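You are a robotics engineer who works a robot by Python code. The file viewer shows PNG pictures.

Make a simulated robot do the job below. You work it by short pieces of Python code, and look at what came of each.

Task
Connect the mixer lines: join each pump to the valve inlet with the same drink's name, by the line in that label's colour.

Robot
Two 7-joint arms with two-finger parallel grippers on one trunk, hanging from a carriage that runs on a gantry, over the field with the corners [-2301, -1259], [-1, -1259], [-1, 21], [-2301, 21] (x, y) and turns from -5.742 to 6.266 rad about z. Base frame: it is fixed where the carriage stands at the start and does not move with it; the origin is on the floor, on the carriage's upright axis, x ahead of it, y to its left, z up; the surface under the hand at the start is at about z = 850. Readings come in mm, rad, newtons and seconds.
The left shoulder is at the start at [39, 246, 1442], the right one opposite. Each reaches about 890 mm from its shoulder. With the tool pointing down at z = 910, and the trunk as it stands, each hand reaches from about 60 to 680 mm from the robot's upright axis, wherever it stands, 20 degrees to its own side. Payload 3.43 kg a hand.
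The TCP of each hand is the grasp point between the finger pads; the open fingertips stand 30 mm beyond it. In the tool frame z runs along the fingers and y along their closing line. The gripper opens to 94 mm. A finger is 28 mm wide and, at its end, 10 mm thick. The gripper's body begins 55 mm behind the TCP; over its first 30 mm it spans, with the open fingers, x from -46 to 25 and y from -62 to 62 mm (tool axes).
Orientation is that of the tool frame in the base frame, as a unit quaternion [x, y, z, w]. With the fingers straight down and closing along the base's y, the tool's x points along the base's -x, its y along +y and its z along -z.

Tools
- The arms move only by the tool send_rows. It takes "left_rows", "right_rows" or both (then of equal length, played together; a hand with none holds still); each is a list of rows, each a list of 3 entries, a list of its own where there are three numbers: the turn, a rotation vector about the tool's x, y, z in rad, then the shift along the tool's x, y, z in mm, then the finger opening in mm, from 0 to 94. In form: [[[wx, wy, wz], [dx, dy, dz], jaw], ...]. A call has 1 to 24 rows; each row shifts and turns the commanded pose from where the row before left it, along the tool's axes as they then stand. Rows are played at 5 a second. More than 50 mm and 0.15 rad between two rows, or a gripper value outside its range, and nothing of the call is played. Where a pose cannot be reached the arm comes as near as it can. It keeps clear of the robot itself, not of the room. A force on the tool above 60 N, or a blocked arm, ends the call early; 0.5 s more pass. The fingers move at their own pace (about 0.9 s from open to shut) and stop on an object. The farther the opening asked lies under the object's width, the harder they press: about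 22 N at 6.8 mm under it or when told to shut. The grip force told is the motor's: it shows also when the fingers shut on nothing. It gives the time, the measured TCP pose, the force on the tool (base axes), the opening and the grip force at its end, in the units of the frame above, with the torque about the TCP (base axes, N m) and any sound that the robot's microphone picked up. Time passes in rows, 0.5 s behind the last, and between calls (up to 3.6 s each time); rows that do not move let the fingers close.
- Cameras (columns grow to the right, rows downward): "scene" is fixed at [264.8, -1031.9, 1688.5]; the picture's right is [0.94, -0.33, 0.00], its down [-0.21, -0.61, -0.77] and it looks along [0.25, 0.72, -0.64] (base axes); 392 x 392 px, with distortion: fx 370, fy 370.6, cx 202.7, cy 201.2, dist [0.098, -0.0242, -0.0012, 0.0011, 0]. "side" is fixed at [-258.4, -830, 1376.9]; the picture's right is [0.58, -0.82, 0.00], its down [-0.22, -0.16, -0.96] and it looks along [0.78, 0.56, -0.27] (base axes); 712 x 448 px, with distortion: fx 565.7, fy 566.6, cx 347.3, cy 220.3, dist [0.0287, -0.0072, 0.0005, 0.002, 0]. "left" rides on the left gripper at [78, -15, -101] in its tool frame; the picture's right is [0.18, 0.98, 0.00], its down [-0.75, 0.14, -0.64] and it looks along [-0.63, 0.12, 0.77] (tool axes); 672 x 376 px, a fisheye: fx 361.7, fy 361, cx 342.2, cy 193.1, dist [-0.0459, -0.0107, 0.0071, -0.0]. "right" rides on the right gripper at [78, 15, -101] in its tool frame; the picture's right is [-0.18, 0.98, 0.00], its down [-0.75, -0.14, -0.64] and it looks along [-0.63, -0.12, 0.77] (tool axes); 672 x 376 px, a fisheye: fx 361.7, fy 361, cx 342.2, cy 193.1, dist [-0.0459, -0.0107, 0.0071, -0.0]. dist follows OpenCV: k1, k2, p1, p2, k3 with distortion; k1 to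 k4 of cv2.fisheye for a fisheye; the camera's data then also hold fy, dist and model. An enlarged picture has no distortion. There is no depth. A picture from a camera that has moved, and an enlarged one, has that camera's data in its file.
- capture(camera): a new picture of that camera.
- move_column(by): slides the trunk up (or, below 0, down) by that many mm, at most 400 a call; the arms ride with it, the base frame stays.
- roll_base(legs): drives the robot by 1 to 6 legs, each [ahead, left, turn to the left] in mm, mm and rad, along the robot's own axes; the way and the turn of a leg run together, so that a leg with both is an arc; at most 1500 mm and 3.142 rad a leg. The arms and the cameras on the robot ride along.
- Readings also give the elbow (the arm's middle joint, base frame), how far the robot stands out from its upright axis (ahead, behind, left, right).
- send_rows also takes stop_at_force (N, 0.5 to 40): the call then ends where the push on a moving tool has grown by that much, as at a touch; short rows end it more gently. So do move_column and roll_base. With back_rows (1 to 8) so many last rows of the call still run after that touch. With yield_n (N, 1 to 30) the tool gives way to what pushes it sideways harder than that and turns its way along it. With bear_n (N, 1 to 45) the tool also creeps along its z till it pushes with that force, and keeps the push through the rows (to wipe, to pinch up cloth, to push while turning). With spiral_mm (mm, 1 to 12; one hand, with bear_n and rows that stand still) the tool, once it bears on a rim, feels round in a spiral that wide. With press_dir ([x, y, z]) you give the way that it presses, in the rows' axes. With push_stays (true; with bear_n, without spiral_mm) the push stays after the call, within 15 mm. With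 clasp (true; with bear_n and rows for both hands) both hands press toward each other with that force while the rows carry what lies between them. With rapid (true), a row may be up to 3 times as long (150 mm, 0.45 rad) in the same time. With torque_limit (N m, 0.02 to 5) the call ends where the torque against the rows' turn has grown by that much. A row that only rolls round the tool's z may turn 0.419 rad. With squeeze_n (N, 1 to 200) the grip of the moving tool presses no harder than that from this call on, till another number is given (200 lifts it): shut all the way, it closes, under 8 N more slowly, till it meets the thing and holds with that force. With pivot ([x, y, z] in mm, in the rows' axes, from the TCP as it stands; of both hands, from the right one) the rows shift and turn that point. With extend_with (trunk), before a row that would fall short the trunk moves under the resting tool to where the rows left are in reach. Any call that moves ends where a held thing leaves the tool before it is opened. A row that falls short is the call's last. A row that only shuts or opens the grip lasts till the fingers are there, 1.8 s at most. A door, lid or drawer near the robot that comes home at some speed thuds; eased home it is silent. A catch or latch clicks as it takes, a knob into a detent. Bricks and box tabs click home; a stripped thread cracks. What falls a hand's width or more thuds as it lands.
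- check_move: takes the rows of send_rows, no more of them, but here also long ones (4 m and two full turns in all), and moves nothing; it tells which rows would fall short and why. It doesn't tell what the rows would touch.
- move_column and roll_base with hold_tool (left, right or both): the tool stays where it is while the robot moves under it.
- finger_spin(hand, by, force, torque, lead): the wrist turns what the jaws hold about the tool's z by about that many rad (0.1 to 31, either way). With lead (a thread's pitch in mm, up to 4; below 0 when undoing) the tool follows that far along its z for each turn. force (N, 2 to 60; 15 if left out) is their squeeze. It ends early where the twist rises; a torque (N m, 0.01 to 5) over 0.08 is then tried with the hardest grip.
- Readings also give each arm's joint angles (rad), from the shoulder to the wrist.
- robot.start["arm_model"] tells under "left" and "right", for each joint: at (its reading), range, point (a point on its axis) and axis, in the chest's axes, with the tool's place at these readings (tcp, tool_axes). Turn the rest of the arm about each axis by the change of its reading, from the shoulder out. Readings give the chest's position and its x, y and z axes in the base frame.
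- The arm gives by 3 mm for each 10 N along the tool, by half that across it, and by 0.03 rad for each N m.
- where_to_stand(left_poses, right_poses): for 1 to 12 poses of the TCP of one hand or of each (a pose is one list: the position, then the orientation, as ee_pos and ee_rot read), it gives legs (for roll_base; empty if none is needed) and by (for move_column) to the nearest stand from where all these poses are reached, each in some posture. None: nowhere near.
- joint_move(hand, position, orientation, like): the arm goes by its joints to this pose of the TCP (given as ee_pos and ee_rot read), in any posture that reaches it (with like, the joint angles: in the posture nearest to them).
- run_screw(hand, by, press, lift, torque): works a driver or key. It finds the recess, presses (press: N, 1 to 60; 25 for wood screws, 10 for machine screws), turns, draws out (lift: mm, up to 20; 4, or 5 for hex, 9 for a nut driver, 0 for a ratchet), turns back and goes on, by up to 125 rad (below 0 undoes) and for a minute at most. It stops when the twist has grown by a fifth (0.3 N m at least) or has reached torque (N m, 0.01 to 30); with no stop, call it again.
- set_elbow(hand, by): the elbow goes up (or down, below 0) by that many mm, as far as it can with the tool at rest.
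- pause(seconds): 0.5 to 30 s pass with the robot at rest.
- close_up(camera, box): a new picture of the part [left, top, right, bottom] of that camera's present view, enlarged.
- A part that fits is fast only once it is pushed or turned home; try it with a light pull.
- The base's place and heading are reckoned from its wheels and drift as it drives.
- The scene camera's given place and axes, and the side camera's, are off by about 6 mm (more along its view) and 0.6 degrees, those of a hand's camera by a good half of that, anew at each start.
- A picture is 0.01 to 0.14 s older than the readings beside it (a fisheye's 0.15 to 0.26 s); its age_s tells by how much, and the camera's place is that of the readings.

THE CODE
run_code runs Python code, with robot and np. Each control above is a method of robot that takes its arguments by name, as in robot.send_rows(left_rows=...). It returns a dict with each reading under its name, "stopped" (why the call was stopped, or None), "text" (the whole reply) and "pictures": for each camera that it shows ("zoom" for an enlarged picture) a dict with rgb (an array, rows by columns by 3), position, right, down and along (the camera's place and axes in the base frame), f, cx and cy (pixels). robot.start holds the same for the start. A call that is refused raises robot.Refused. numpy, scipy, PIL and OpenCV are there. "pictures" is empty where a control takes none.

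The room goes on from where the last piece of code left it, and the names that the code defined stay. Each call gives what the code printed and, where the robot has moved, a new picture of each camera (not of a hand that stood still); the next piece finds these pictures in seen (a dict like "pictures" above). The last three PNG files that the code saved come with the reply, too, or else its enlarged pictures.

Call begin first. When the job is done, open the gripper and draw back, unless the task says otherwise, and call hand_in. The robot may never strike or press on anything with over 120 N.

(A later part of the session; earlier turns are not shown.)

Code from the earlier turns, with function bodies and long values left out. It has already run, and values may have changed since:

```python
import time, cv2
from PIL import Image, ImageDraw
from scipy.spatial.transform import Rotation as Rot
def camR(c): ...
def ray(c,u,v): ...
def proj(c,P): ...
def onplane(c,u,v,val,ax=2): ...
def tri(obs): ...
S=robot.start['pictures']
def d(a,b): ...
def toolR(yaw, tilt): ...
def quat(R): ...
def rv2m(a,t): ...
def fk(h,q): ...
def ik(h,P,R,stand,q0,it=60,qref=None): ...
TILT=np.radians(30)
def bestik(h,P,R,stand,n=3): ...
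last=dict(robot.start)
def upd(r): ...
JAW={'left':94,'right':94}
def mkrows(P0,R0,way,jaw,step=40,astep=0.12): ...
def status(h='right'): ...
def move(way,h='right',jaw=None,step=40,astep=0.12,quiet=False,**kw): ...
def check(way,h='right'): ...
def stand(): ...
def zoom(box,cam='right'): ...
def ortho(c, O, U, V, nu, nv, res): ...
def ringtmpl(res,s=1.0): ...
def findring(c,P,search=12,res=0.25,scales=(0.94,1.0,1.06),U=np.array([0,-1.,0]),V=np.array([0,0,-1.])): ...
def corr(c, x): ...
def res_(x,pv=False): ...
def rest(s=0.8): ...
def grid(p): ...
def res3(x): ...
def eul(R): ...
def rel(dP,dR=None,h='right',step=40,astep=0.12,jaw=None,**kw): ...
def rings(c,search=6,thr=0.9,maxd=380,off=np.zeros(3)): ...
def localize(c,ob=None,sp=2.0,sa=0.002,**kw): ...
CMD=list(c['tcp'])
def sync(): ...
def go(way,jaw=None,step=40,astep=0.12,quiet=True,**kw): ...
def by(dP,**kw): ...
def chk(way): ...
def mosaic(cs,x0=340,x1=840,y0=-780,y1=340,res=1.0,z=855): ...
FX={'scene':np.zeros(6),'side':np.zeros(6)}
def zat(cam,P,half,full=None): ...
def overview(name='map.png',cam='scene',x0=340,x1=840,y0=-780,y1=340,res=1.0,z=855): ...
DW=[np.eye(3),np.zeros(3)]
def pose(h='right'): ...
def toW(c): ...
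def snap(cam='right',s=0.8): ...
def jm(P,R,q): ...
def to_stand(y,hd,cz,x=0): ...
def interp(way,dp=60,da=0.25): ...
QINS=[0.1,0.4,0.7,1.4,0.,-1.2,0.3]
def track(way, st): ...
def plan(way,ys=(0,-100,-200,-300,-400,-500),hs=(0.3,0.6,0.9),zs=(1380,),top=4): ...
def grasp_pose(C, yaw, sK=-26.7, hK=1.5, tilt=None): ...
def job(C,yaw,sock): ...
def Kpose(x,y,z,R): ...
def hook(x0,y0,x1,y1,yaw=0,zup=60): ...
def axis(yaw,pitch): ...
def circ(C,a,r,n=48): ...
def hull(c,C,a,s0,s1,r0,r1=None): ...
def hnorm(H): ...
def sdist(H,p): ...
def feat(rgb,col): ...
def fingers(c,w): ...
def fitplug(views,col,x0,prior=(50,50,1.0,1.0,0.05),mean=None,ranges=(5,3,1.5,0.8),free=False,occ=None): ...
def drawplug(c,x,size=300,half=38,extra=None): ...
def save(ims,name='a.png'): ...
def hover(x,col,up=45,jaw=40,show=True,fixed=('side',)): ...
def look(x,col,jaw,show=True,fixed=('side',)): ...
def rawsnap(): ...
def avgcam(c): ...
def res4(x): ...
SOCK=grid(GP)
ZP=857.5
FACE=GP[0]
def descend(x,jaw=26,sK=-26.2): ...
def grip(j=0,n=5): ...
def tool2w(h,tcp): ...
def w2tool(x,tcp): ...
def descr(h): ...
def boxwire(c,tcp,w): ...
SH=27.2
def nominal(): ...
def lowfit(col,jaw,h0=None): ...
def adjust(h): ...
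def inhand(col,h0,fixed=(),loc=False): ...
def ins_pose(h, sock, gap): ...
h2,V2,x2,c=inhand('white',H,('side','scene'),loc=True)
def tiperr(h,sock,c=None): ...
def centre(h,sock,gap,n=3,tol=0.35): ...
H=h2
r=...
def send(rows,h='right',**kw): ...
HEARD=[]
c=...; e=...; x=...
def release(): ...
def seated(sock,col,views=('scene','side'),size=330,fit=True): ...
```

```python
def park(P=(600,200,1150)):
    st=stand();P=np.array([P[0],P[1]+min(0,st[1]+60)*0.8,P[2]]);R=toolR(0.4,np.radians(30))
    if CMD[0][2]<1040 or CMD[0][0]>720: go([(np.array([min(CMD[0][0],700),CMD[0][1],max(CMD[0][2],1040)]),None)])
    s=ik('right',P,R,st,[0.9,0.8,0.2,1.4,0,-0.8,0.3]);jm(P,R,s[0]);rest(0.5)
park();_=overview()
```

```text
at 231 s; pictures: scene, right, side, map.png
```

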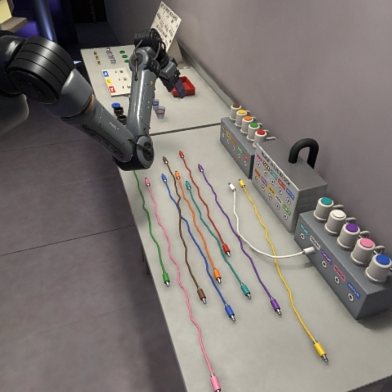

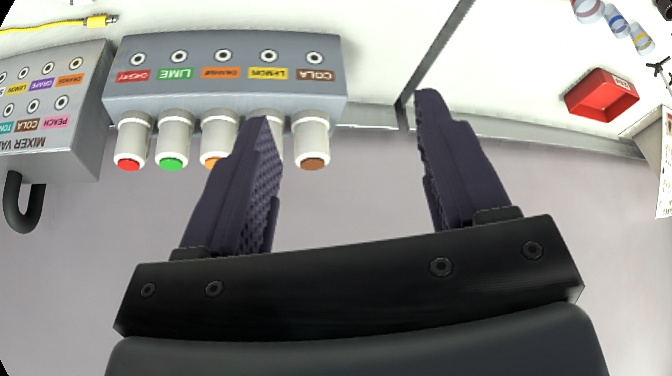

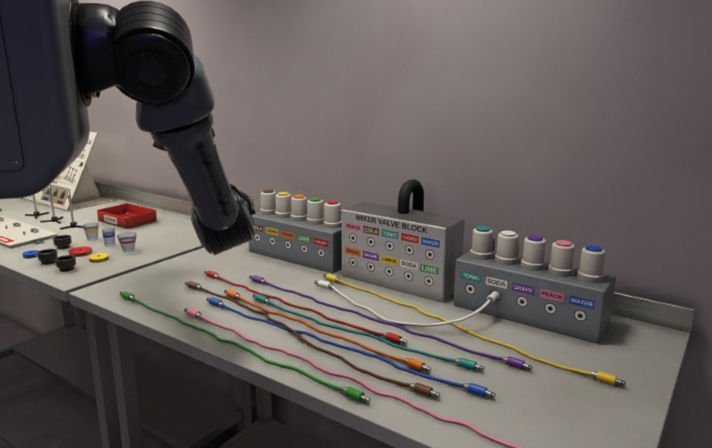

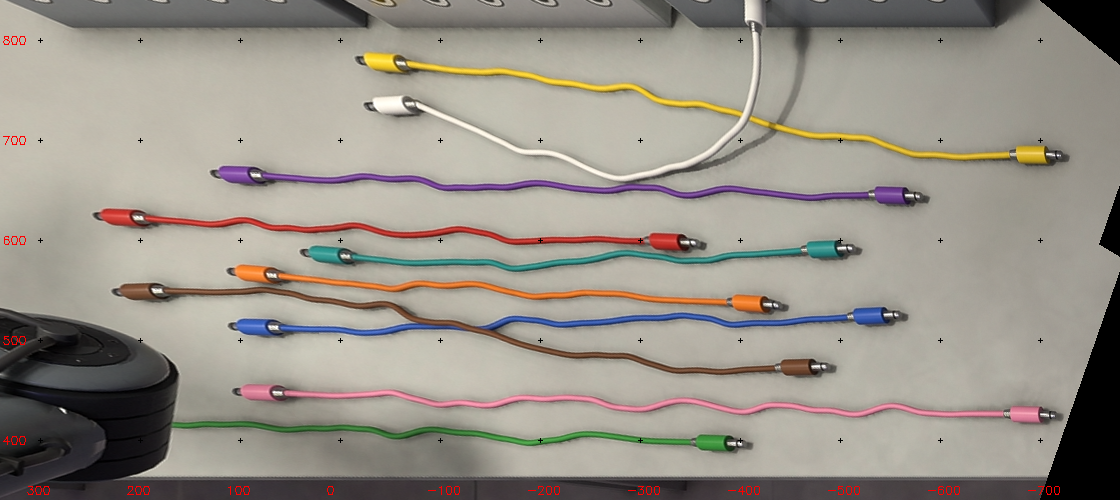

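```python
def locate(col,x,y,yaw,cams=('side','scene')):
    x0=[x,y,ZP+0.3,np.radians(yaw),0];V=[zat(k,x0[:3],45) for k in cams]
    X,q=fitplug(V,col,x0,prior=(50,50,3,1,.1),ranges=(7,5,3,1.5,0.8));print('located',col,X[:3],np.degrees(X[3:]),q)
    return X,[drawplug(v,X,260,45) for v in V]
def job(X,sock,lift=90):
    P,R=grasp_pose(X[:3],X[3]);Pi,Ri=ins_pose(nominal(),sock,0)
    return [(P+[0,0,110],R),(P+[0,0,45],R),(P,R),(P+[0,0,lift],R),(Pi+[-55,0,45],Ri),(Pi+[-20,0,0],Ri),(Pi+[18,0,0],Ri)]
def fixDW(c0=None):
    c0=c0 or snap();ob=rings(c0,search=14,thr=0.88)
    if len(ob)<3: print('few rings',len(ob));return
    c=localize(c0,ob,sp=10,sa=0.02)
    dy=Rot.from_matrix(c['tcp'][1]@c0['tcp'][1].T).as_rotvec()[2];B=rv2m([0,0,1],dy)
    Pm=(c0['tcp'][0]+pose()[0])/2;t=c['tcp'][0]-B@Pm;t[2]=0
    print('drift',c['tcp'][0]-Pm,round(np.degrees(dy),2),c['n'],round(c['rms'],2))
    DW[0],DW[1]=B@DW[0],B@DW[1]+t;CMD[0],CMD[1]=c['tcp']
def approach(way,keep=0.3,force=None,**kw):
    m,q=track(way,stand())
    if m<keep or force:
        st=force or plan(way,**kw)[0]
        if force or track(way,(0,)+tuple(st))[0]>m+0.08:
            to_stand(*st)
            P=np.array([660,np.clip(way[0][0][1],stand()[1]-350,stand()[1]+150),1050.]);R=toolR(0,TILT)
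            jm(P,R,ik('right',P,R,stand(),QINS)[0]);fixDW()
        m,q=track(way,stand())
    print('margin',round(m,2),q);jm(way[0][0],way[0][1],q)
    t=chk(way[1:]);print(t);return 'every row' in t
X,im=locate('white',735,-50,90)
way=job(X,'v_soda');ok=approach(way)
if ok: X=hover(X,'white')
```

```text
located white [733.3  -59.61 858.34] [92.02 -0.85] [(77, 0.01), (76, 0.1)]
now 0.05 [((-300, 0.9, 1380), 0.4), ((-200, 0.6, 1380), 0.31), ((-100, 0.6, 1380), 0.28), ((-200, 0.9, 1380), 0.21)]
stand [-3.4, -298.9, 0.893] [-1.4, -295.9, 1381.5] tcp [ 599.96  -37.9  1150.43]
drift [ 0.34  0.05 -0.54] 0.07 8 0.04
margin 0.39 [ 0.75  0.16  0.86  0.94 -1.07 -1.5  -0.43]
STOPPED stopped (right hand): the force on the tool passed its limit at 71 N (the readings are from after the stop); the commanded pose is now the measured one
every row is in reach
DEV [ 7.7 -0.5  3.3] 0.7
resync [ 8.15 -1.14  3.67] [ 0.3   0.4  -0.79]
plug [734.34 -57.54 857.65] [93.3   0.48] [(75, 0.04)] moved [ 1.03  2.07 -0.69]
at 242 s; hardest force stop 71 N; pictures: scene, right, left, side, a.png
```

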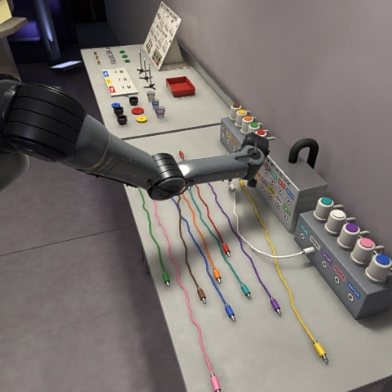

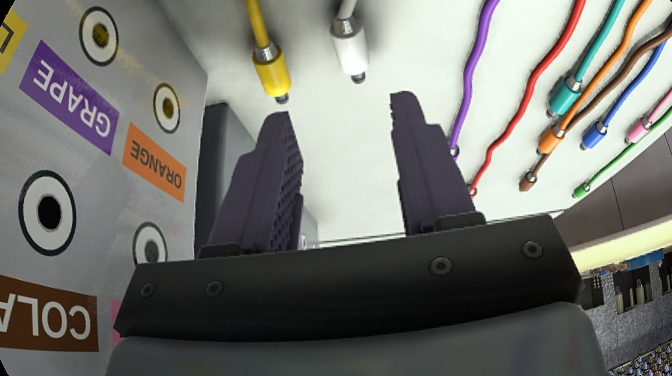

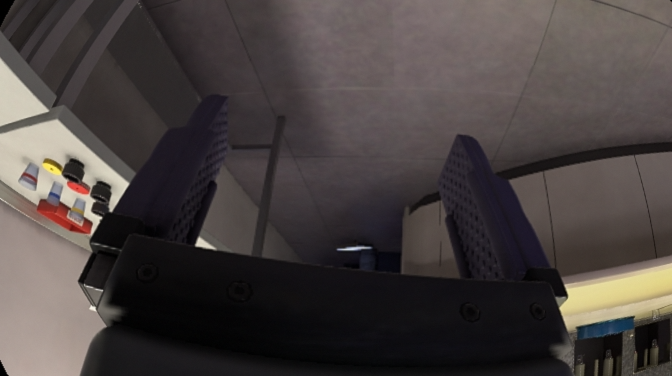

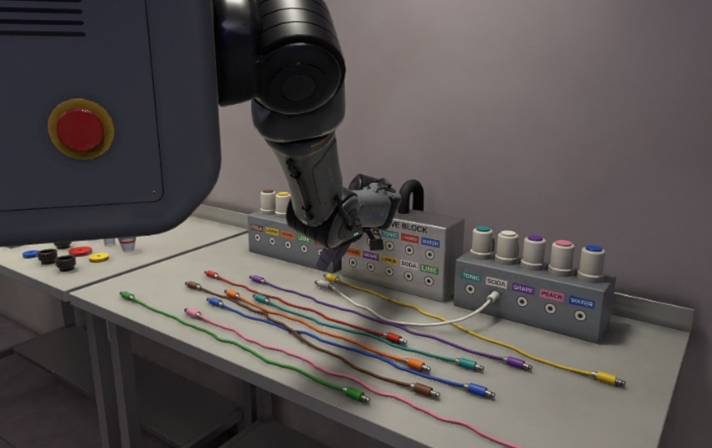

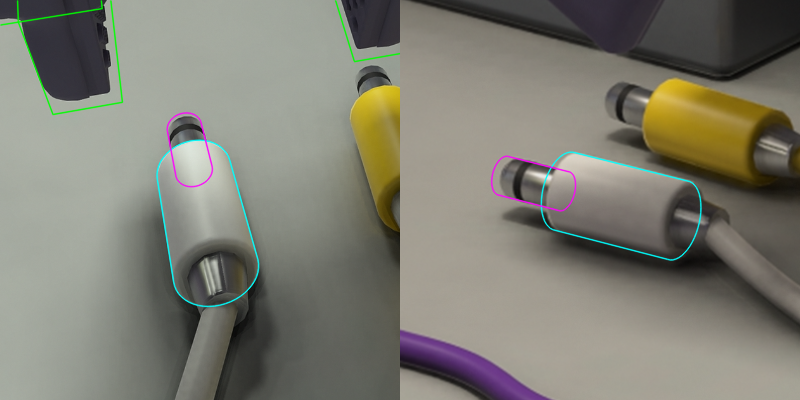

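```python
rest();status();print(last['right_joint angles'])
def toolpts(w):
    p=[[x,sg*(w/2+y),z] for sg in(1,-1) for x in(-14,14) for y,z in((10,30),(19,0),(19,-55))]
    p+=[[x,y,z] for x in(-46,25) for y in(-56,56) for z in(-55,-115)]
    p+=[[78+dx,15+dy,-108+dz] for dx in(-22,26) for dy in(-22,22) for dz in(-26,26)]
    p+=[[42*np.cos(t),42*np.sin(t),z] for t in np.arange(8)*np.pi/4 for z in(-150,-235)]
    return np.array(p,float)
def clear(pts):
    pts=np.atleast_2d(pts);dx=FACE-pts[:,0];dz=pts[:,2]-np.where(pts[:,0]>835,1140,1030)
    dblock=np.where((dx>0)&(dz>0),np.hypot(dx,dz),np.maximum(dx,dz))
    dtab=np.where(pts[:,0]>330,pts[:,2]-850,999)
    return dblock.min(),dtab.min(),(940-pts[:,0]).min()
def qclear(q,st,w):
    p,r,pts,_=fk('right',q);B=rv2m([0,0,1],st[2]);o=np.array([st[0],st[1],st[3]])
    T=(toolpts(w)@r.T+p)@B.T+o;A=np.vstack([np.linspace(pts[3],pts[4],5),pts[5]])@B.T+o
    return np.minimum(clear(T),np.array(clear(A))-60)
st=stand();qa=ik('right',[660,-146,1050],toolR(0,TILT),st,QINS)[0];qb=np.array([0.75,0.16,0.86,0.94,-1.07,-1.5,-0.43])
for t in np.linspace(0,1,11): print(round(t,1),qclear(qa+(qb-qa)*t,st,60))
z=zat('side',[815,-188,925],130)
print([(n,(findring(z,Q,search=6,res=0.5,scales=(1.0,))[1]-Q)[1:].round(2).tolist()) for n,Q in SOCK.items() if n in('v_soda','v_lime','v_water','v_cherry','v_lemon')])
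Image.fromarray(z['rgb']).save('a.png')
```

```text
t243 pos [741.6 -75.7 933. ] yaw/tilt/roll [92.4 30.4 -0.7] F [-0.3  0.4  0.4] w 40.4 g 0.1 stop None
[0.693, 0.19, 0.778, 0.822, -0.756, -1.316, -0.716]
0.0 [127.43 167.02 252.88]
0.1 [ 89.82 168.13 214.92]
0.2 [ 57.97 166.15 182.6 ]
0.3 [ 31.5  161.19 156.3 ]
0.4 [ 11.   153.68 136.45]
0.5 [ -1.96 144.38 119.69]
0.6 [ -7.66 134.28 110.02]
0.7 [ -7.08 124.56 108.54]
0.8 [ -0.6  116.53 115.47]
0.9 [ 13.54 111.27 130.63]
1.0 [ 25.64 110.94 145.26]
[('v_cherry', [0.27, -0.06]), ('v_water', [0.27, -0.06]), ('v_lemon', [0.36, -0.06]), ('v_soda', [0.33, -0.08]), ('v_lime', [0.32, -0.1])]
at 243 s; pictures: scene, side, a.png
```

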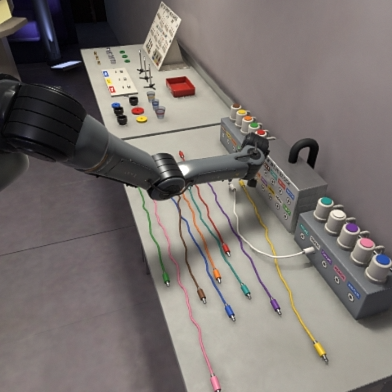

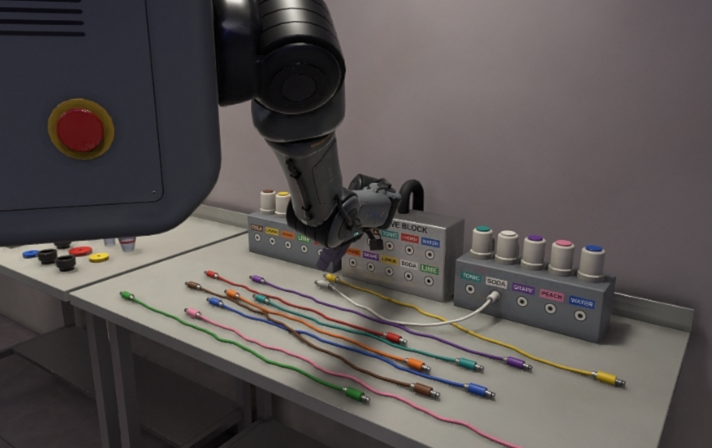

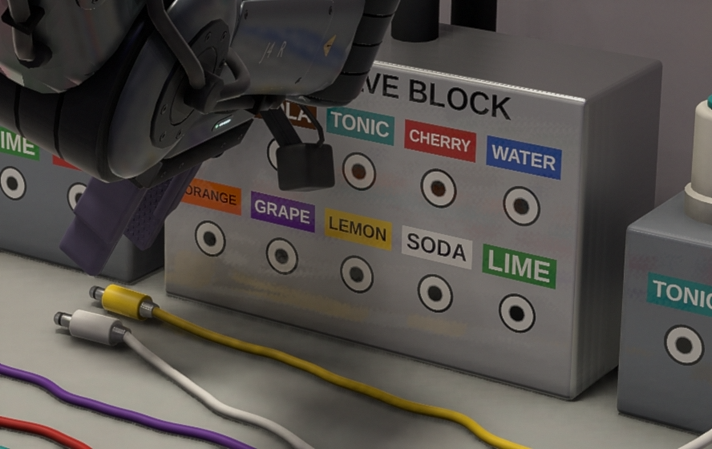

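```python
class Abort(Exception): pass
def jm(P,R,q):
    qa=np.array(last['right_joint angles']);st=stand()
    cl=np.min([qclear(qa+(np.array(q)-qa)*t,st,JAW['right']) for t in np.linspace(0,1,21)],0)
    if cl[0]<55 or cl[1]<110 or cl[2]<80: raise Abort('joint path too close %s'%cl)
    r=upd(robot.joint_move(hand='right',position=(DW[0].T@(np.array(P)-DW[1])).tolist(),orientation=quat(DW[0].T@R),like=[float(a) for a in q]))
    if r['stopped']: CMD[0],CMD[1]=pose();raise Abort(r['stopped'])
    CMD[0]=np.array(P,float);CMD[1]=R
    dq=np.abs(np.array(last['right_joint angles'])-q).max()
    if dq>0.3: print('posture differs',round(dq,2))
    return r
def go(way,jaw=None,step=40,astep=0.12,quiet=True,near=False,**kw):
    if jaw is not None: JAW['right']=jaw
    way2=[(CMD[0],CMD[1])]
    for P,R in way: way2.append((np.array(P,float),way2[-1][1] if R is None else R))
    w=max(JAW['right'],last['right_gripper_width'])
    cl=np.min([clear(toolpts(w)@R.T+P) for P,R in interp(way2,15,0.06)[1:]],0)
    if (cl[0]<(-8 if near else 8)) or cl[1]<-6 or cl[2]<30: raise Abort('row path too close %s'%cl)
    r=send(mkrows(CMD[0],CMD[1],way,JAW['right'],step,astep),'right',**kw)
    if last['stopped'] or 'bear_n' in kw or 'yield_n' in kw:
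        st=last['stopped'];CMD[0],CMD[1]=pose()
        if st and 'changed by as much' not in st: raise Abort(st)
    else:
        CMD[0],CMD[1]=way2[-1]
        P,R=pose();e=np.linalg.norm(P-CMD[0]);ea=np.degrees(np.linalg.norm(Rot.from_matrix(R@CMD[1].T).as_rotvec()))
        if (e>4.5 or ea>1.5) and not near: print('DEV',(P-CMD[0]).round(1),round(ea,1))
    if not quiet: status()
    return r
def look(x,col,jaw,show=True,fixed=()):
    c=snap();P,R=pose();e=(c['tcp'][0]+P)/2-CMD[0]
    if np.linalg.norm(e)>1.8 or np.linalg.norm(eul(c['tcp'][1])-eul(CMD[1]))>0.6: print('resync',e,eul(c['tcp'][1])-eul(CMD[1]));CMD[0]=CMD[0]+e;CMD[1]=c['tcp'][1]
    dv=(CMD[0]-c['tcp'][0])*0.6;c['position']=c['position']+dv;c['tcp']=(c['tcp'][0]+dv,c['tcp'][1])
    z=zat('right',x[:3],45,c)
    x1,q=fitplug([z],col,x,prior=(50,50,4,1,.06),mean=[x[0],x[1],858,x[3],0.0],occ=jaw,ranges=(6,4,2,1,0.6,0.4))
    print('plug',x1[:3],np.degrees(x1[3:5]),q,'moved',x1[:3]-np.array(x[:3]))
    P,R=grasp_pose(x1[:3],x1[3],sK=-SH,hK=3)
    foot=[(proj(z,np.array([[14,sg*12,30],[14,sg*22,30],[0,sg*22,30],[0,sg*12,30]])@R.T+P),(0,255,0)) for sg in(1,-1)]
    LOOK[:]=[drawplug(z,x1,330,42,foot)]+[drawplug(zat(k,x1[:3],45),x1,330,40) for k in fixed]
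    if show: save(LOOK)
    if q[0][0]<35 or q[0][1]>0.12: raise Abort('poor fit')
    return x1
LOOK=[]
def pick(X,col,jaw=24):
    if not descend(X,jaw=jaw,sK=-SH): raise Abort('early touch')
    for i in range(3):
        h,z,x1,q=lowfit(col,jaw)
        if q[0][0]<25 or q[0][1]>0.1: save([drawplug(z,x1,400,34)]);raise Abort('poor low fit')
        if i==2 or not adjust(h): break
    grip();status()
    if not 13<last['right_gripper_width']<16.5: raise Abort('odd width')
    return h
X=hover(X,'white',show=False);H=pick(X,'white')
by([0,0,30],step=10);h1,V1,x1,c=inhand('white',H)
save(LOOK+[drawplug(V1[0],x1,330,34)]);print(chk(job(X,'v_soda')[3:]))
```

```text
plug [734.47 -58.24 858.3 ] [93.14 -0.54] [(73, 0.02)] moved [ 0.13 -0.71  0.65]
touch True dev [-1.77 -0.14 -0.03] [-0.3, -0.7, 0.2]
low: shoulder ahead of K 27.4, side -1.2, above K 7.6, yaw 0.0 pitch -0.9 [(61, 0.01)]
low: shoulder ahead of K 26.9, side 0.3, above K 7.4, yaw 0.0 pitch -0.9 [(65, 0.01)]
t252 pos [733.7 -75.  883.5] yaw/tilt/roll [93.  30.   0.2] F [ 0.4  0.2 -0.5] w 14.6 g 22.2 stop None
held: shoulder ahead of K 27.0, side 0.3, above K 7.5, yaw 0.2 pitch -0.7 [(13, 0.02)]
every row is in reach
at 254 s; pictures: scene, right, side, a.png
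```

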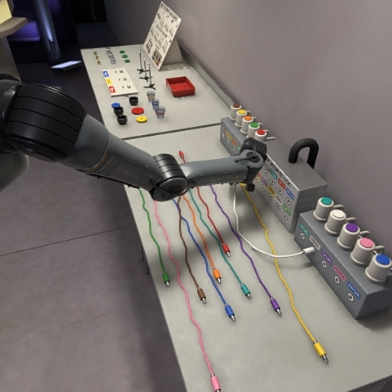

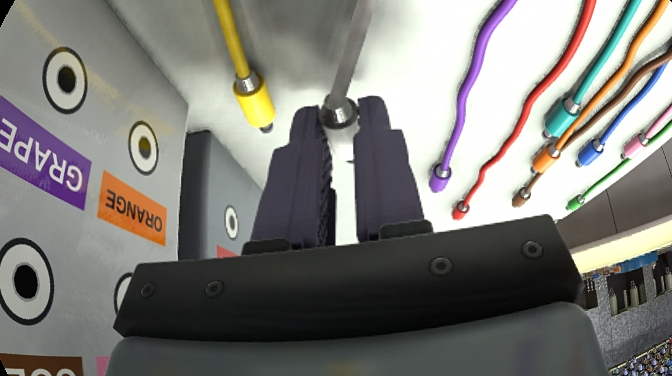

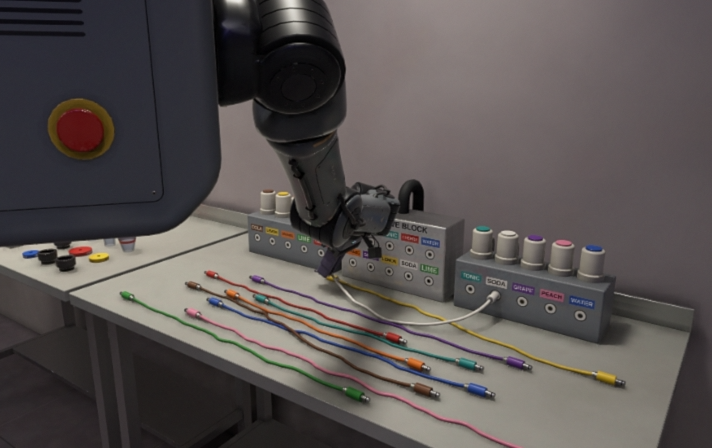

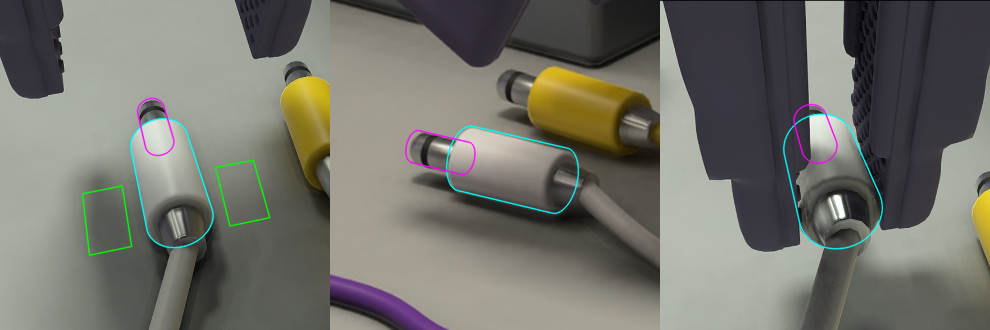

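```python
def carry(H,sock,col,via=None,lift=60,**kw):
    Pi,Ri=ins_pose(H,sock,12)
    way=via if via is not None else [(np.r_[CMD[0][:2],max(CMD[0][2],883+lift)],CMD[1]),(Pi+[-40,0,30],Ri)]
    go(way,step=20,astep=0.09,**kw)
    if last['stopped']: raise Abort('force on the way')
    fixDW();go([(Pi,Ri)],step=15)
    h,V,x,c=inhand(col,H,loc=True);HELD[:]=[drawplug(V[0],x,330,34)]
    dd=np.linalg.norm((h[0]+h[1]*29)-(H[0]+H[1]*29))
    if dd>2.0: save(HELD);raise Abort('plug shifted %.1f'%dd)
    return h
HELD=[]
def insert(H,sock):
    e=centre(H,sock,4,n=4)
    if np.abs(e[1:]).max()>0.9: raise Abort('not centred')
    HEARD.clear();by([7,0,0],step=1.75,stop_at_force=5,near=True)
    if last['stopped']:
        e,x,c=tiperr(H,sock);print('early force',e,last['right_contact_force'])
        if e[0]<2.5: by([-5,0,0],step=2,near=True);raise Abort('rim')
    log=[]
    for i in range(9):
        by([5 if i<2 else 2,0,0],step=1.7,stop_at_force=14,near=True);log.append(last['right_contact_force'][0])
        if any('snap' in s for s in HEARD) or log[-1]<-24: break
    sn=any('snap' in s for s in HEARD)
    if sn and log[-1]>-9: by([1.5,0,0],step=1.5,near=True)
    e,x,c=tiperr(H,sock);print('push',log,'snap',sn,'depth',e,last['right_contact_force'])
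    if not sn: raise Abort('no snap')
    f=last['right_contact_force'][0];by([(f-4)/2.7,0,0],step=1.2,near=True);rest(0.5)
    for i in range(4):
        if last['right_contact_force'][0]>4.5: break
        by([-0.8,0,0],step=1,near=True);rest(0.5)
    e2,x,c=tiperr(H,sock);print('pull',last['right_contact_force'],'depth',e2)
    if e2[0]<e[0]-0.5 or last['right_contact_force'][0]<3.5: raise Abort('gave under pull')
    DONE.append(sock)
DONE=['p_soda']
def release():
    f=last['right_contact_force'][0]
    if abs(f)>1.5: by([f/2.7,0,0],step=2,near=True)
    grip(24,4);sync()
    by([-8,0,14],step=8,near=True);by([-30,0,45],step=20,near=True)
H=carry(H,'v_soda','white');insert(H,'v_soda');release();by([-25,25,15],jaw=50)
save(HELD+seated('v_soda','white',views=('scene',)))
```

```text
drift [-0.47  0.09 -0.09] -0.04 7 0.01
loc 5 0.03 [-0.74  0.   -0.39] [ 0.22 31.01 -0.21]
held: shoulder ahead of K 26.9, side 0.4, above K 7.4, yaw 0.4 pitch -0.3 [(14, 0.01)]
 tip err [-12.67   0.26   0.01] [0.55 0.73] 5 0.03
 tip err [-3.94  0.16  0.11] [0.03 0.29] 5 0.03
NOTE ['heard: snap']
push [-3.8, -5.5, -7.2, -10.4, -15.3, -15.4, -20.3, -17.9] snap True depth [15.69  0.34 -2.03] [-17.7, -0.9, 4.6]
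pull [3.7, 1.1, -2.8] depth [15.64  0.31  0.19]
seat v_soda [ 1.38  0.28 -0.15] [-0.44 -0.79] [(75, 0.01)] 8
at 284 s; pictures: scene, right, side, a.png
```

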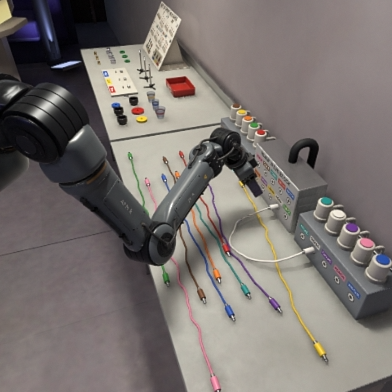

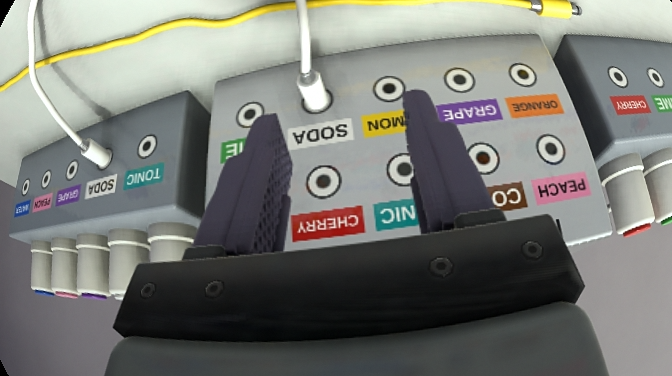

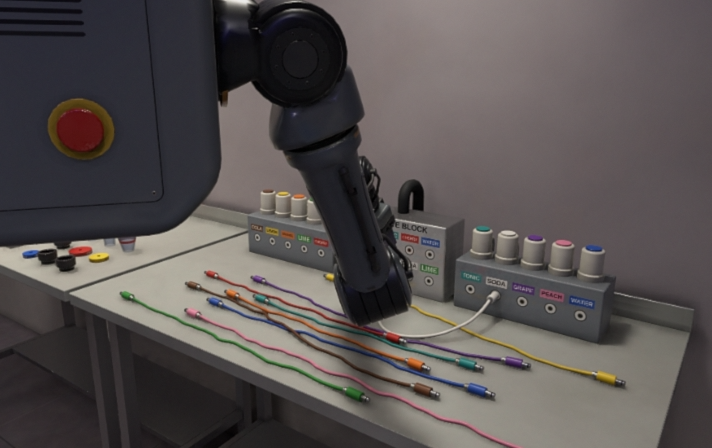

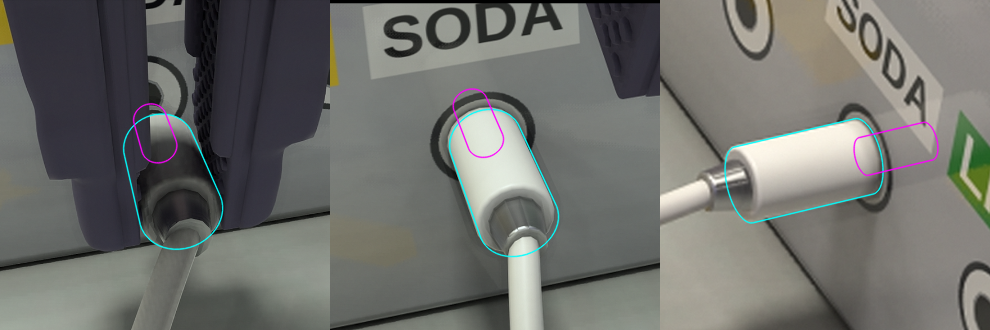

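```python
print(last['right_elbow'])
def stage():
    if CMD[0][2]<1075 or CMD[0][0]>630:
        way=[(np.array([min(CMD[0][0],690),CMD[0][1],max(CMD[0][2],1020)]),CMD[1]),(np.array([min(CMD[0][0],620),CMD[0][1],max(CMD[0][2],1085)]),CMD[1])]
        if 'every row' in chk(way): go(way)
        elif 'every row' in chk(way[:1]): go(way[:1])
def park(P=(540,260,1200)):
    stage();st=stand();P=np.array([P[0],P[1]+min(0,st[1]+60)*0.6,P[2]]);R=toolR(0.7,np.radians(30))
    s=ik('right',P,R,st,[1.0,1.0,0.,1.2,0,-0.6,0.3]);jm(P,R,s[0]);rest(0.5)
park();_=overview()
```

```text
[356.9, -434.4, 1070.7]
at 288 s; pictures: scene, right, side, map.png
```

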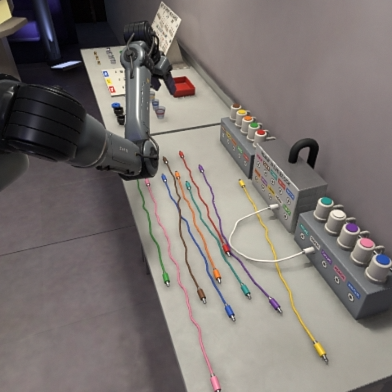

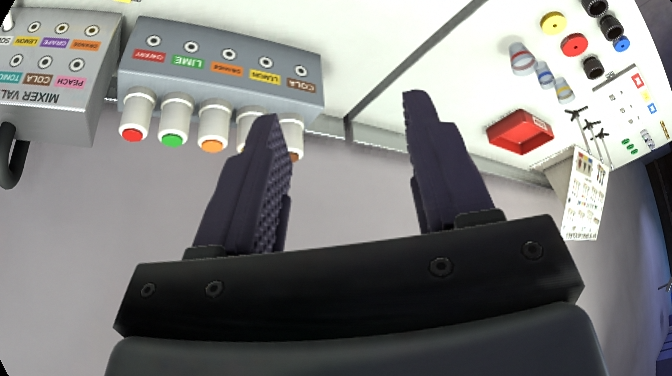

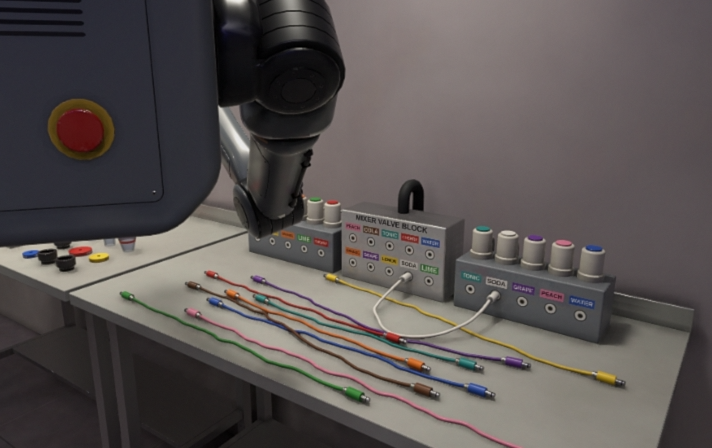

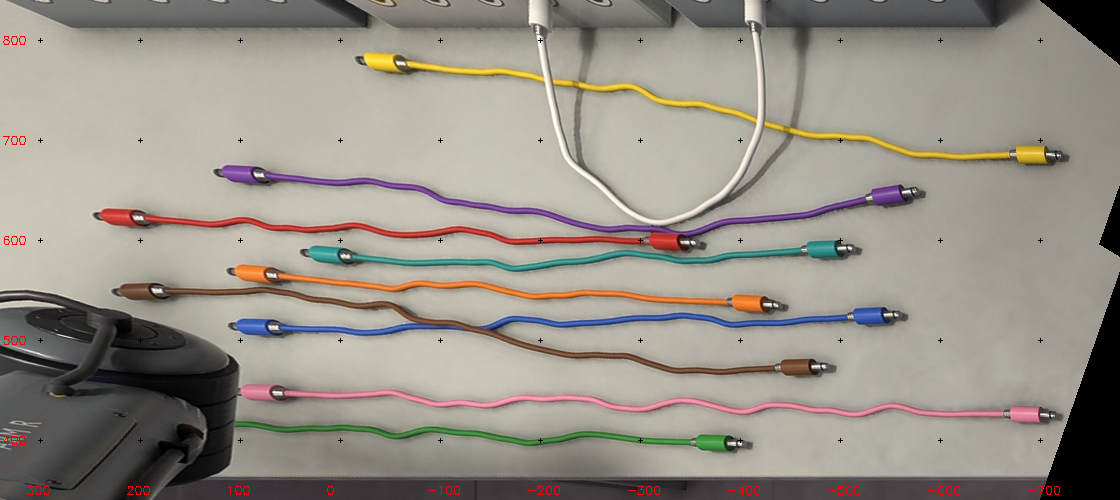

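```python
cs=corr(S['scene'],FX['scene']);print('joint',onplane(cs,110,141,850),onplane(cs,218,125,850))
def stagepose(P,R): return (np.array([min(P[0],610),P[1],1075.]),R)
def approach(way,keep=0.28,force=None,**kw):
    stage();way=[stagepose(*way[0])]+list(way)
    m,q=track(way,stand())
    if m<keep or force:
        st=force or plan(way,**kw)[0]
        if force or track(way,(0,)+tuple(st))[0]>m+0.08: to_stand(*st)
        m,q=track(way,stand())
    print('margin',round(m,2),q)
    try: jm(way[0][0],way[0][1],q)
    except Abort as e:
        if 'too close' not in str(e): raise
        print(e);Pm=np.array([540,(CMD[0][1]+way[0][0][1])/2,1150.]);Rm=toolR((np.radians(eul(CMD[1])[0])+np.radians(eul(way[0][1])[0]))/2,TILT)
        s=ik('right',Pm,Rm,stand(),(np.array(q)+last['right_joint angles'])/2);print(s[:3]);jm(Pm,Rm,s[0]);jm(way[0][0],way[0][1],q)
    t=chk(way[1:]);print(t)
    if 'every row' not in t: raise Abort('reach')
    go([way[1]])
def hover(x,col,up=45,jaw=40,show=True,fixed=()):
    P,R=grasp_pose(x[:3],x[3])
    go([(np.r_[P[:2],max(CMD[0][2],P[2]+up)],R),(P+[0,0,up],R)],jaw=jaw)
    return look(x,col,jaw,show,fixed)
X,im=locate('red',623,210,88)
P,R=grasp_pose(X[:3],X[3])
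approach([(P+[0,0,110],R),(P,R),(P+[0,130,10],R),(P+[0,130,90],R)])
X=hover(X,'red')
```

```text
joint [364.65 422.42 850.  ] [859.79 408.68 850.  ]
located red [621.68 209.08 858.39] [85.57 -1.4 ] [(76, 0.12), (76, 0.17)]
now -1.00 [((0, 0.3, 1380), -1.0), ((0, 0.6, 1380), -1.0), ((0, 0.9, 1380), -1.0), ((-100, 0.3, 1380), -1.0)]
margin -1 [ 1.22 -0.14  0.31  0.09 -0.   -0.83 -0.63]
posture differs 0.67
right hand would fall short: row 2, 3, 4 (row 2: the arm is stretched; short by 74.0 mm and 0.0 rad; no clear posture reaches the last pose from here; with extend_with the robot looks for a place from which the rows are in reach)
Traceback (most recent call last):
  File "code41", line 25, in <module>
    approach([(P+[0,0,110],R),(P,R),(P+[0,130,10],R),(P+[0,130,90],R)])
    ~~~~~~~~^^^^^^^^^^^^^^^^^^^^^^^^^^^^^^^^^^^^^^^^^^^^^^^^^^^^^^^^^^^
  File "code41", line 17, in approach
    if 'every row' not in t: raise Abort('reach')
                             ^^^^^^^^^^^^^^^^^^^^
Abort: reach
at 290 s; pictures: scene, right, side, 541_zoom.png, 542_zoom.png
```

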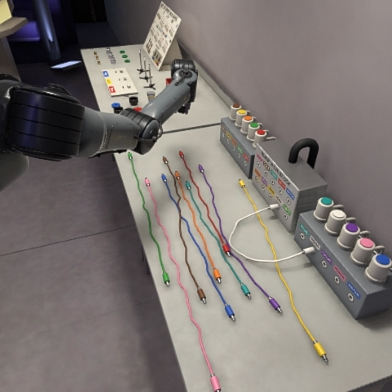

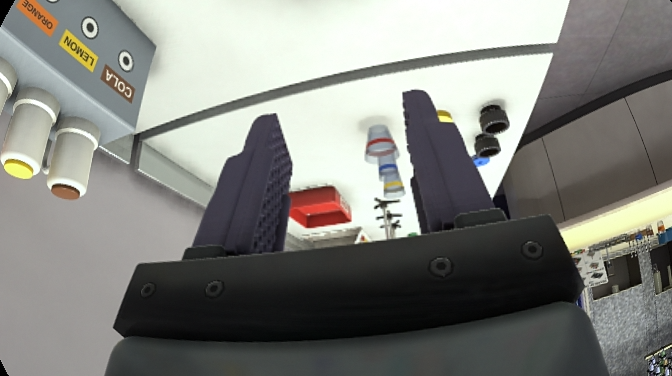

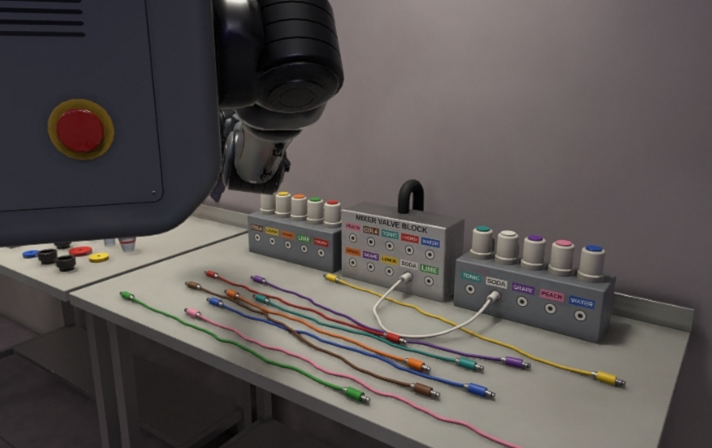

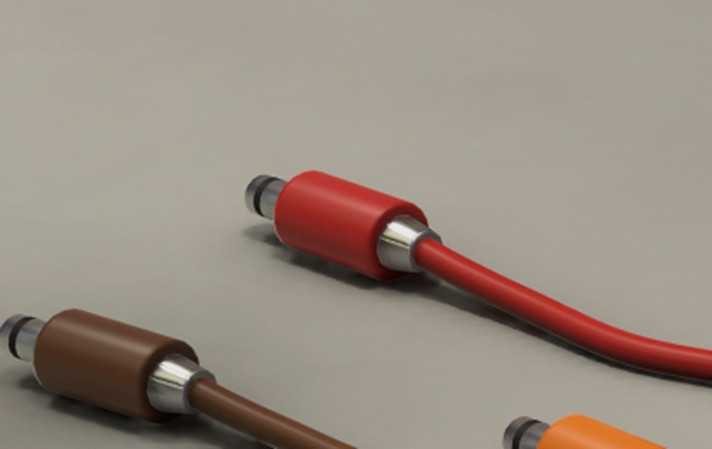

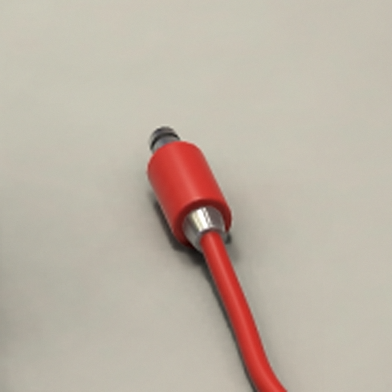

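```python
SEEDS=[QINS,[0.7,0.3,0.3,1.1,-0.9,-1.1,0.],[0.3,1.0,-0.3,1.3,-0.9,-0.3,0.5],[0.5,0.2,1.8,1.6,0.9,-0.8,-0.3]]
def track(way,st,dbg=False):
    ps=interp(way,90,0.35)[::-1];best=(-1,np.array(QINS))
    for sd in SEEDS:
        q=sd;m=9
        for i,(P,R) in enumerate(ps):
            q,err,mg,pts=ik('right',P,R,st,q,35 if i==0 else 18)
            if dbg: print(i,P,q,round(err,1),round(mg,2))
            if err>2: m=-1;break
            e=pts[3];rad=np.hypot(e[0]-st[0],e[1]-st[1])
            m=min(m,mg,(rad-190)/150,(e[2]-980)/100)
        if m>best[0]: best=(m,q)
        if best[0]>0.3: break
    return best
way=[(P+[0,0,110],R),(P,R),(P+[0,130,10],R),(P+[0,130,90],R)]
w2=[stagepose(*way[0])]+way
print(track(w2,(0,0,0.9,1380),True)[0])
```

```text
0 [620.47 323.55 974.48] [ 0.55 -0.03  0.52  1.25 -0.97 -1.37 -0.09] 0.0 0.37
1 [620.47 323.55 894.48] [ 0.48  0.11  0.29  1.05 -0.82 -1.06 -0.1 ] 0.0 0.51
2 [620.47 258.55 889.48] [ 0.37  0.13  0.42  1.2  -1.02 -1.08 -0.01] 0.0 0.45
3 [620.47 193.55 884.48] [ 0.27  0.17  0.53  1.29 -1.21 -1.06  0.08] 0.0 0.25
4 [620.47 193.55 939.48] [ 0.29  0.35  0.33  1.4  -1.43 -0.91  0.52] 0.0 0.04
5 [620.47 193.55 994.48] [ 0.35  0.8  -0.17  1.58 -1.3  -0.49  0.97] 0.0 0.17
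6 [ 610.    193.55 1075.  ] [ 0.64  1.1  -0.57  1.77 -1.23 -0.25  1.32] 0.0 0.24
0 [620.47 323.55 974.48] [ 0.55  0.04  0.44  1.21 -1.11 -1.29  0.11] 0.0 0.36
1 [620.47 323.55 894.48] [ 0.49  0.15  0.23  1.04 -0.86 -1.01 -0.  ] 0.0 0.56
2 [620.47 258.55 889.48] [ 0.36  0.19  0.34  1.19 -1.05 -1.02  0.08] 0.0 0.42
3 [620.47 193.55 884.48] [ 0.25  0.25  0.41  1.29 -1.21 -0.96  0.19] 0.0 0.25
4 [620.47 193.55 939.48] [ 0.26  0.48  0.17  1.43 -1.35 -0.77  0.61] 0.0 0.11
5 [620.47 193.55 994.48] [ 0.36  0.84 -0.23  1.59 -1.26 -0.45  1.  ] 0.0 0.21
6 [ 610.    193.55 1075.  ] [ 0.65  1.11 -0.59  1.77 -1.22 -0.24  1.32] 0.0 0.25
0 [620.47 323.55 974.48] [ 0.79  0.67 -0.72  1.22 -1.06 -0.42  0.99] 0.0 0.4
1 [620.47 323.55 894.48] [ 0.75  0.6  -0.81  1.03 -0.87 -0.34  0.84] 0.0 0.59
2 [620.47 258.55 889.48] [ 0.61  0.77 -0.79  1.24 -0.86 -0.3   0.9 ] 0.0 0.61
3 [620.47 193.55 884.48] [ 0.48  0.93 -0.76  1.4  -0.8  -0.23  0.93] 0.0 0.67
4 [620.47 193.55 939.48] [ 0.53  1.02 -0.75  1.53 -0.89 -0.24  1.06] 0.0 0.58
5 [620.47 193.55 994.48] [ 0.62  1.1  -0.78  1.64 -0.98 -0.22  1.18] 0.0 0.49
6 [ 610.    193.55 1075.  ] [ 0.81  1.19 -0.84  1.79 -1.11 -0.18  1.37] 0.0 0.36
0.3567262458168796
at 290 s; pictures: none, as the robot has not moved
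```

```python
def approach(way,keep=0.28,force=None,**kw):
    stage();way=[stagepose(*way[0])]+list(way)
    m,q=track(way,stand())
    if m<keep or force:
        st=force or plan(way,**kw)[0]
        if force or track(way,(0,)+tuple(st))[0]>m+0.08: to_stand(*st)
        m,q=track(way,stand())
    print('margin',round(m,2),q)
    if m<0.03: raise Abort('no plan')
    try: jm(way[0][0],way[0][1],q)
    except Abort as e:
        if 'too close' not in str(e): raise
        print(e);Pm=np.array([540,(CMD[0][1]+way[0][0][1])/2,1130.]);Rm=toolR((np.radians(eul(CMD[1])[0])+np.radians(eul(way[0][1])[0]))/2,TILT)
        s=ik('right',Pm,Rm,stand(),(np.array(q)+last['right_joint angles'])/2);print(s[:3])
        if s[1]>2: raise Abort('no via')
        jm(Pm,Rm,s[0]);jm(way[0][0],way[0][1],q)
    t=chk(way[1:]);print(t)
    if 'every row' not in t: raise Abort('reach')
    go([way[1]])
go([(CMD[0]+[-30,-60,10],None)])
approach(way,force=(0,0.9,1380))
X=hover(X,'red')
```

```text
stand [-2.6, 2.2, 0.889] [-1.9, 0.6, 1382.2] tcp [ 580.55  431.74 1085.68]
margin 0.35 [ 0.82  1.17 -0.85  1.77 -1.11 -0.18  1.36]
every row is in reach
plug [621.55 211.9  857.08] [87.39 -0.57] [(75, 0.03)] moved [-0.13  2.83 -1.31]
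at 300 s; pictures: scene, right, left, side, a.png
```

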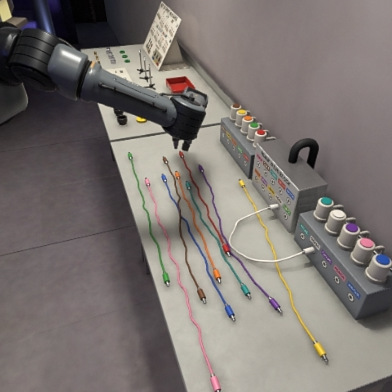

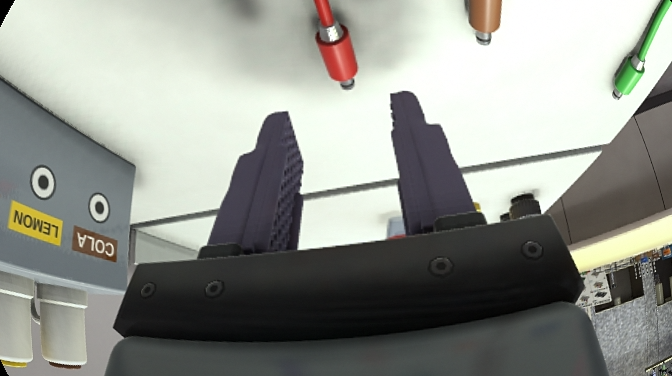

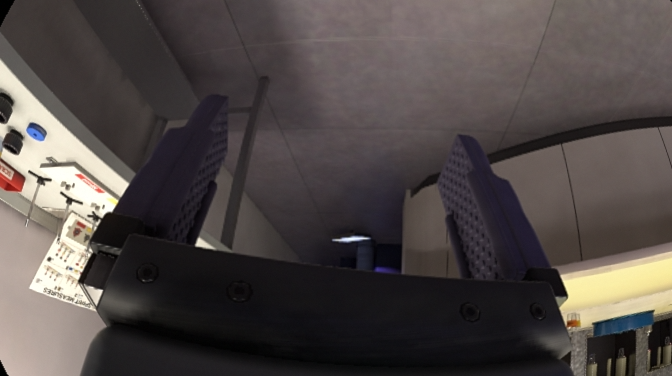

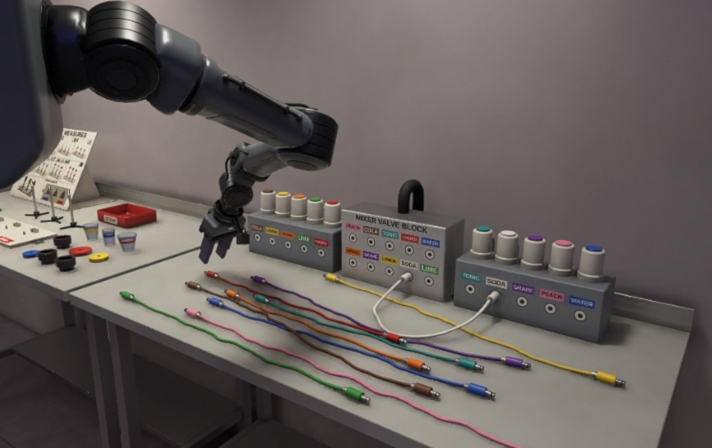

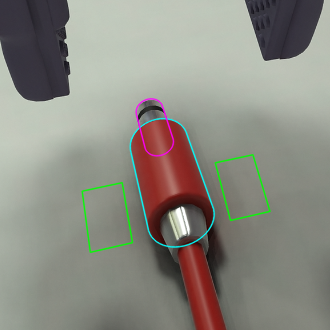

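```python
def to_stand(y,hd,cz,x=0):
    b=last['robot x, y, heading'];dz=cz-last['chest position'][2];s0=np.array(stand());q=np.array(last['right_joint angles'])
    zz=max(cz,s0[3]);path=[s0,np.r_[s0[:3],zz],np.array([0,y,s0[2],zz]),np.array([0,y,hd,zz]),np.array([0,y,hd,cz])]
    cl=np.min([qclear(q,a+(b_-a)*t,JAW['right']) for a,b_ in zip(path,path[1:]) for t in np.linspace(0,1,8)],0)
    if cl[0]<45 or cl[1]<90 or cl[2]<60: raise Abort('base path too close %s'%cl)
    if dz>15: upd(robot.move_column(by=float(dz)))
    dy=y-b[1];dx=min(x,-2)-b[0];dh=hd-b[2];legs=[]
    if abs(dy)>15 or abs(dx)>15: legs.append([float(dx*np.cos(b[2])+dy*np.sin(b[2])),float(-dx*np.sin(b[2])+dy*np.cos(b[2])),0])
    if abs(dh)>0.03: legs.append([0,0,float(dh)])
    if legs:
        r=upd(robot.roll_base(legs=legs))
        if r['stopped']: raise Abort(r['stopped'])
    if dz<-15: upd(robot.move_column(by=float(dz)))
    sync();print('stand',last['robot x, y, heading'],last['chest position'],'tcp',CMD[0])
def local(P,half=110,res=0.5,cam='scene',z=856):
    zz=zat(cam,[P[0],P[1],z],half);n=int(2*half/res)
    im=ortho(zz,[P[0],P[1],z],[0,-1,0],[-1,0,0],n,int(n*0.7),res).copy();h=im.shape[0]
    for x in range(300,850,50):
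        for y in range(-800,450,50):
            u=int((P[1]-y)/res+n/2);v=int((P[0]-x)/res+h/2)
            if 0<=u<n and 0<=v<h:
                cv2.drawMarker(im,(u,v),(0,0,0),cv2.MARKER_CROSS,5)
                if v>h-50/res-1: cv2.putText(im,str(y),(u-14,h-4),0,0.4,(255,0,0),1)
                if u<50/res: cv2.putText(im,str(x),(1,v+4),0,0.4,(255,0,0),1)
    return im
H=pick(X,'red');by([0,0,6],step=6);by([4,135,0],step=8,stop_at_force=4);status()
save([local([610,-220],130)])
```

```text
touch True dev [ 0.92 -1.11 -0.01] [0.3, -0.3, 0.7]
low: shoulder ahead of K 27.5, side 0.6, above K 6.2, yaw 0.2 pitch -0.2 [(73, 0.02)]
t308 pos [620.8 196.9 882.9] yaw/tilt/roll [87.3 30.  -0.1] F [-0.2 -0.6 -0.5] w 14.5 g 21.7 stop None
t314 pos [625.8 330.4 888.6] yaw/tilt/roll [87.4 30.  -0.1] F [ 0.5 -0.7 -0.3] w 14.5 g 21.9 stop None
at 314 s; pictures: scene, right, side, a.png
```

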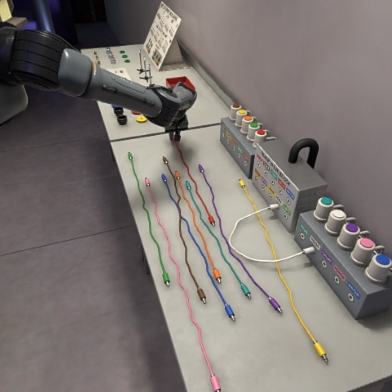

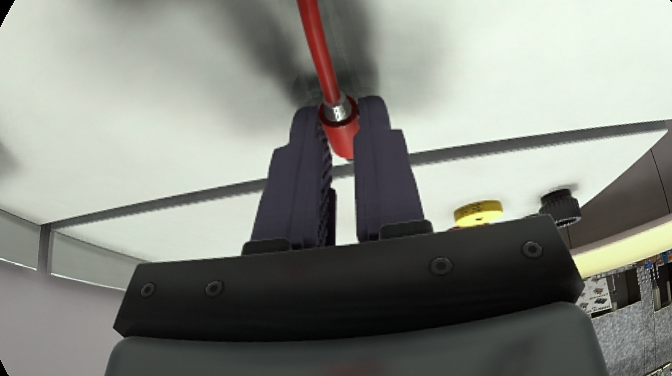

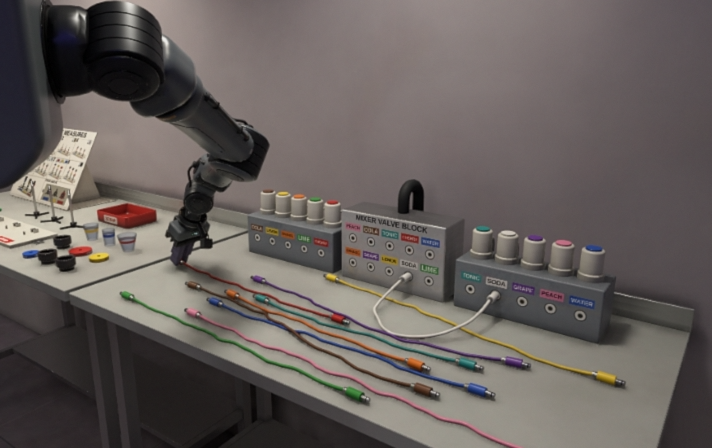

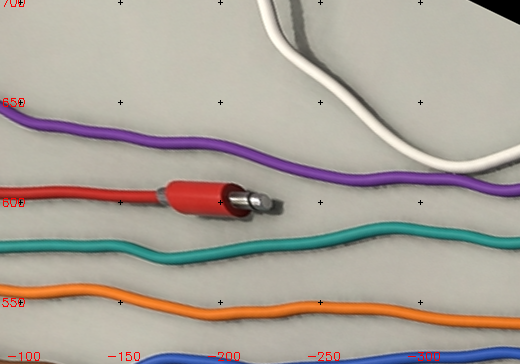

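```python
def putdown():
    by([0,0,-12],step=2,stop_at_force=2.5);by([0,0,0.8]);grip(26,4);sync();by([0,0,70],step=20)
putdown()
go([(CMD[0]+[-50,-100,100],None)])
X,im=locate('purple',645,-556,-86)
way=job(X,'p_grape');approach(way);X=hover(X,'purple')
```

```text
located purple [ 643.77 -551.39  858.21] [-81.93   1.07] [(79, 0.15), (80, 0.16)]
now 0.28 [((0, 0.9, 1380), 0.27), ((0, 0.6, 1380), 0.21), ((-100, 0.9, 1380), 0.12), ((-100, 0.6, 1380), 0.06)]
margin 0.28 [-0.37  0.45  1.45  1.66  0.03 -1.73  0.91]
joint path too close [-38.04 192.02  42.49]
(array([ 0.48, -0.35,  1.46,  2.51, -0.54, -1.91, -0.25]), np.float64(54.734453753668305), np.float64(0.0))
Traceback (most recent call last):
  File "code45", line 6, in <module>
    way=job(X,'p_grape');approach(way);X=hover(X,'purple')
                         ~~~~~~~~^^^^^
  File "code43", line 15, in approach
    if s[1]>2: raise Abort('no via')
               ^^^^^^^^^^^^^^^^^^^^^
Abort: no via
at 322 s; pictures: scene, right, side, 579_zoom.png, 580_zoom.png
```

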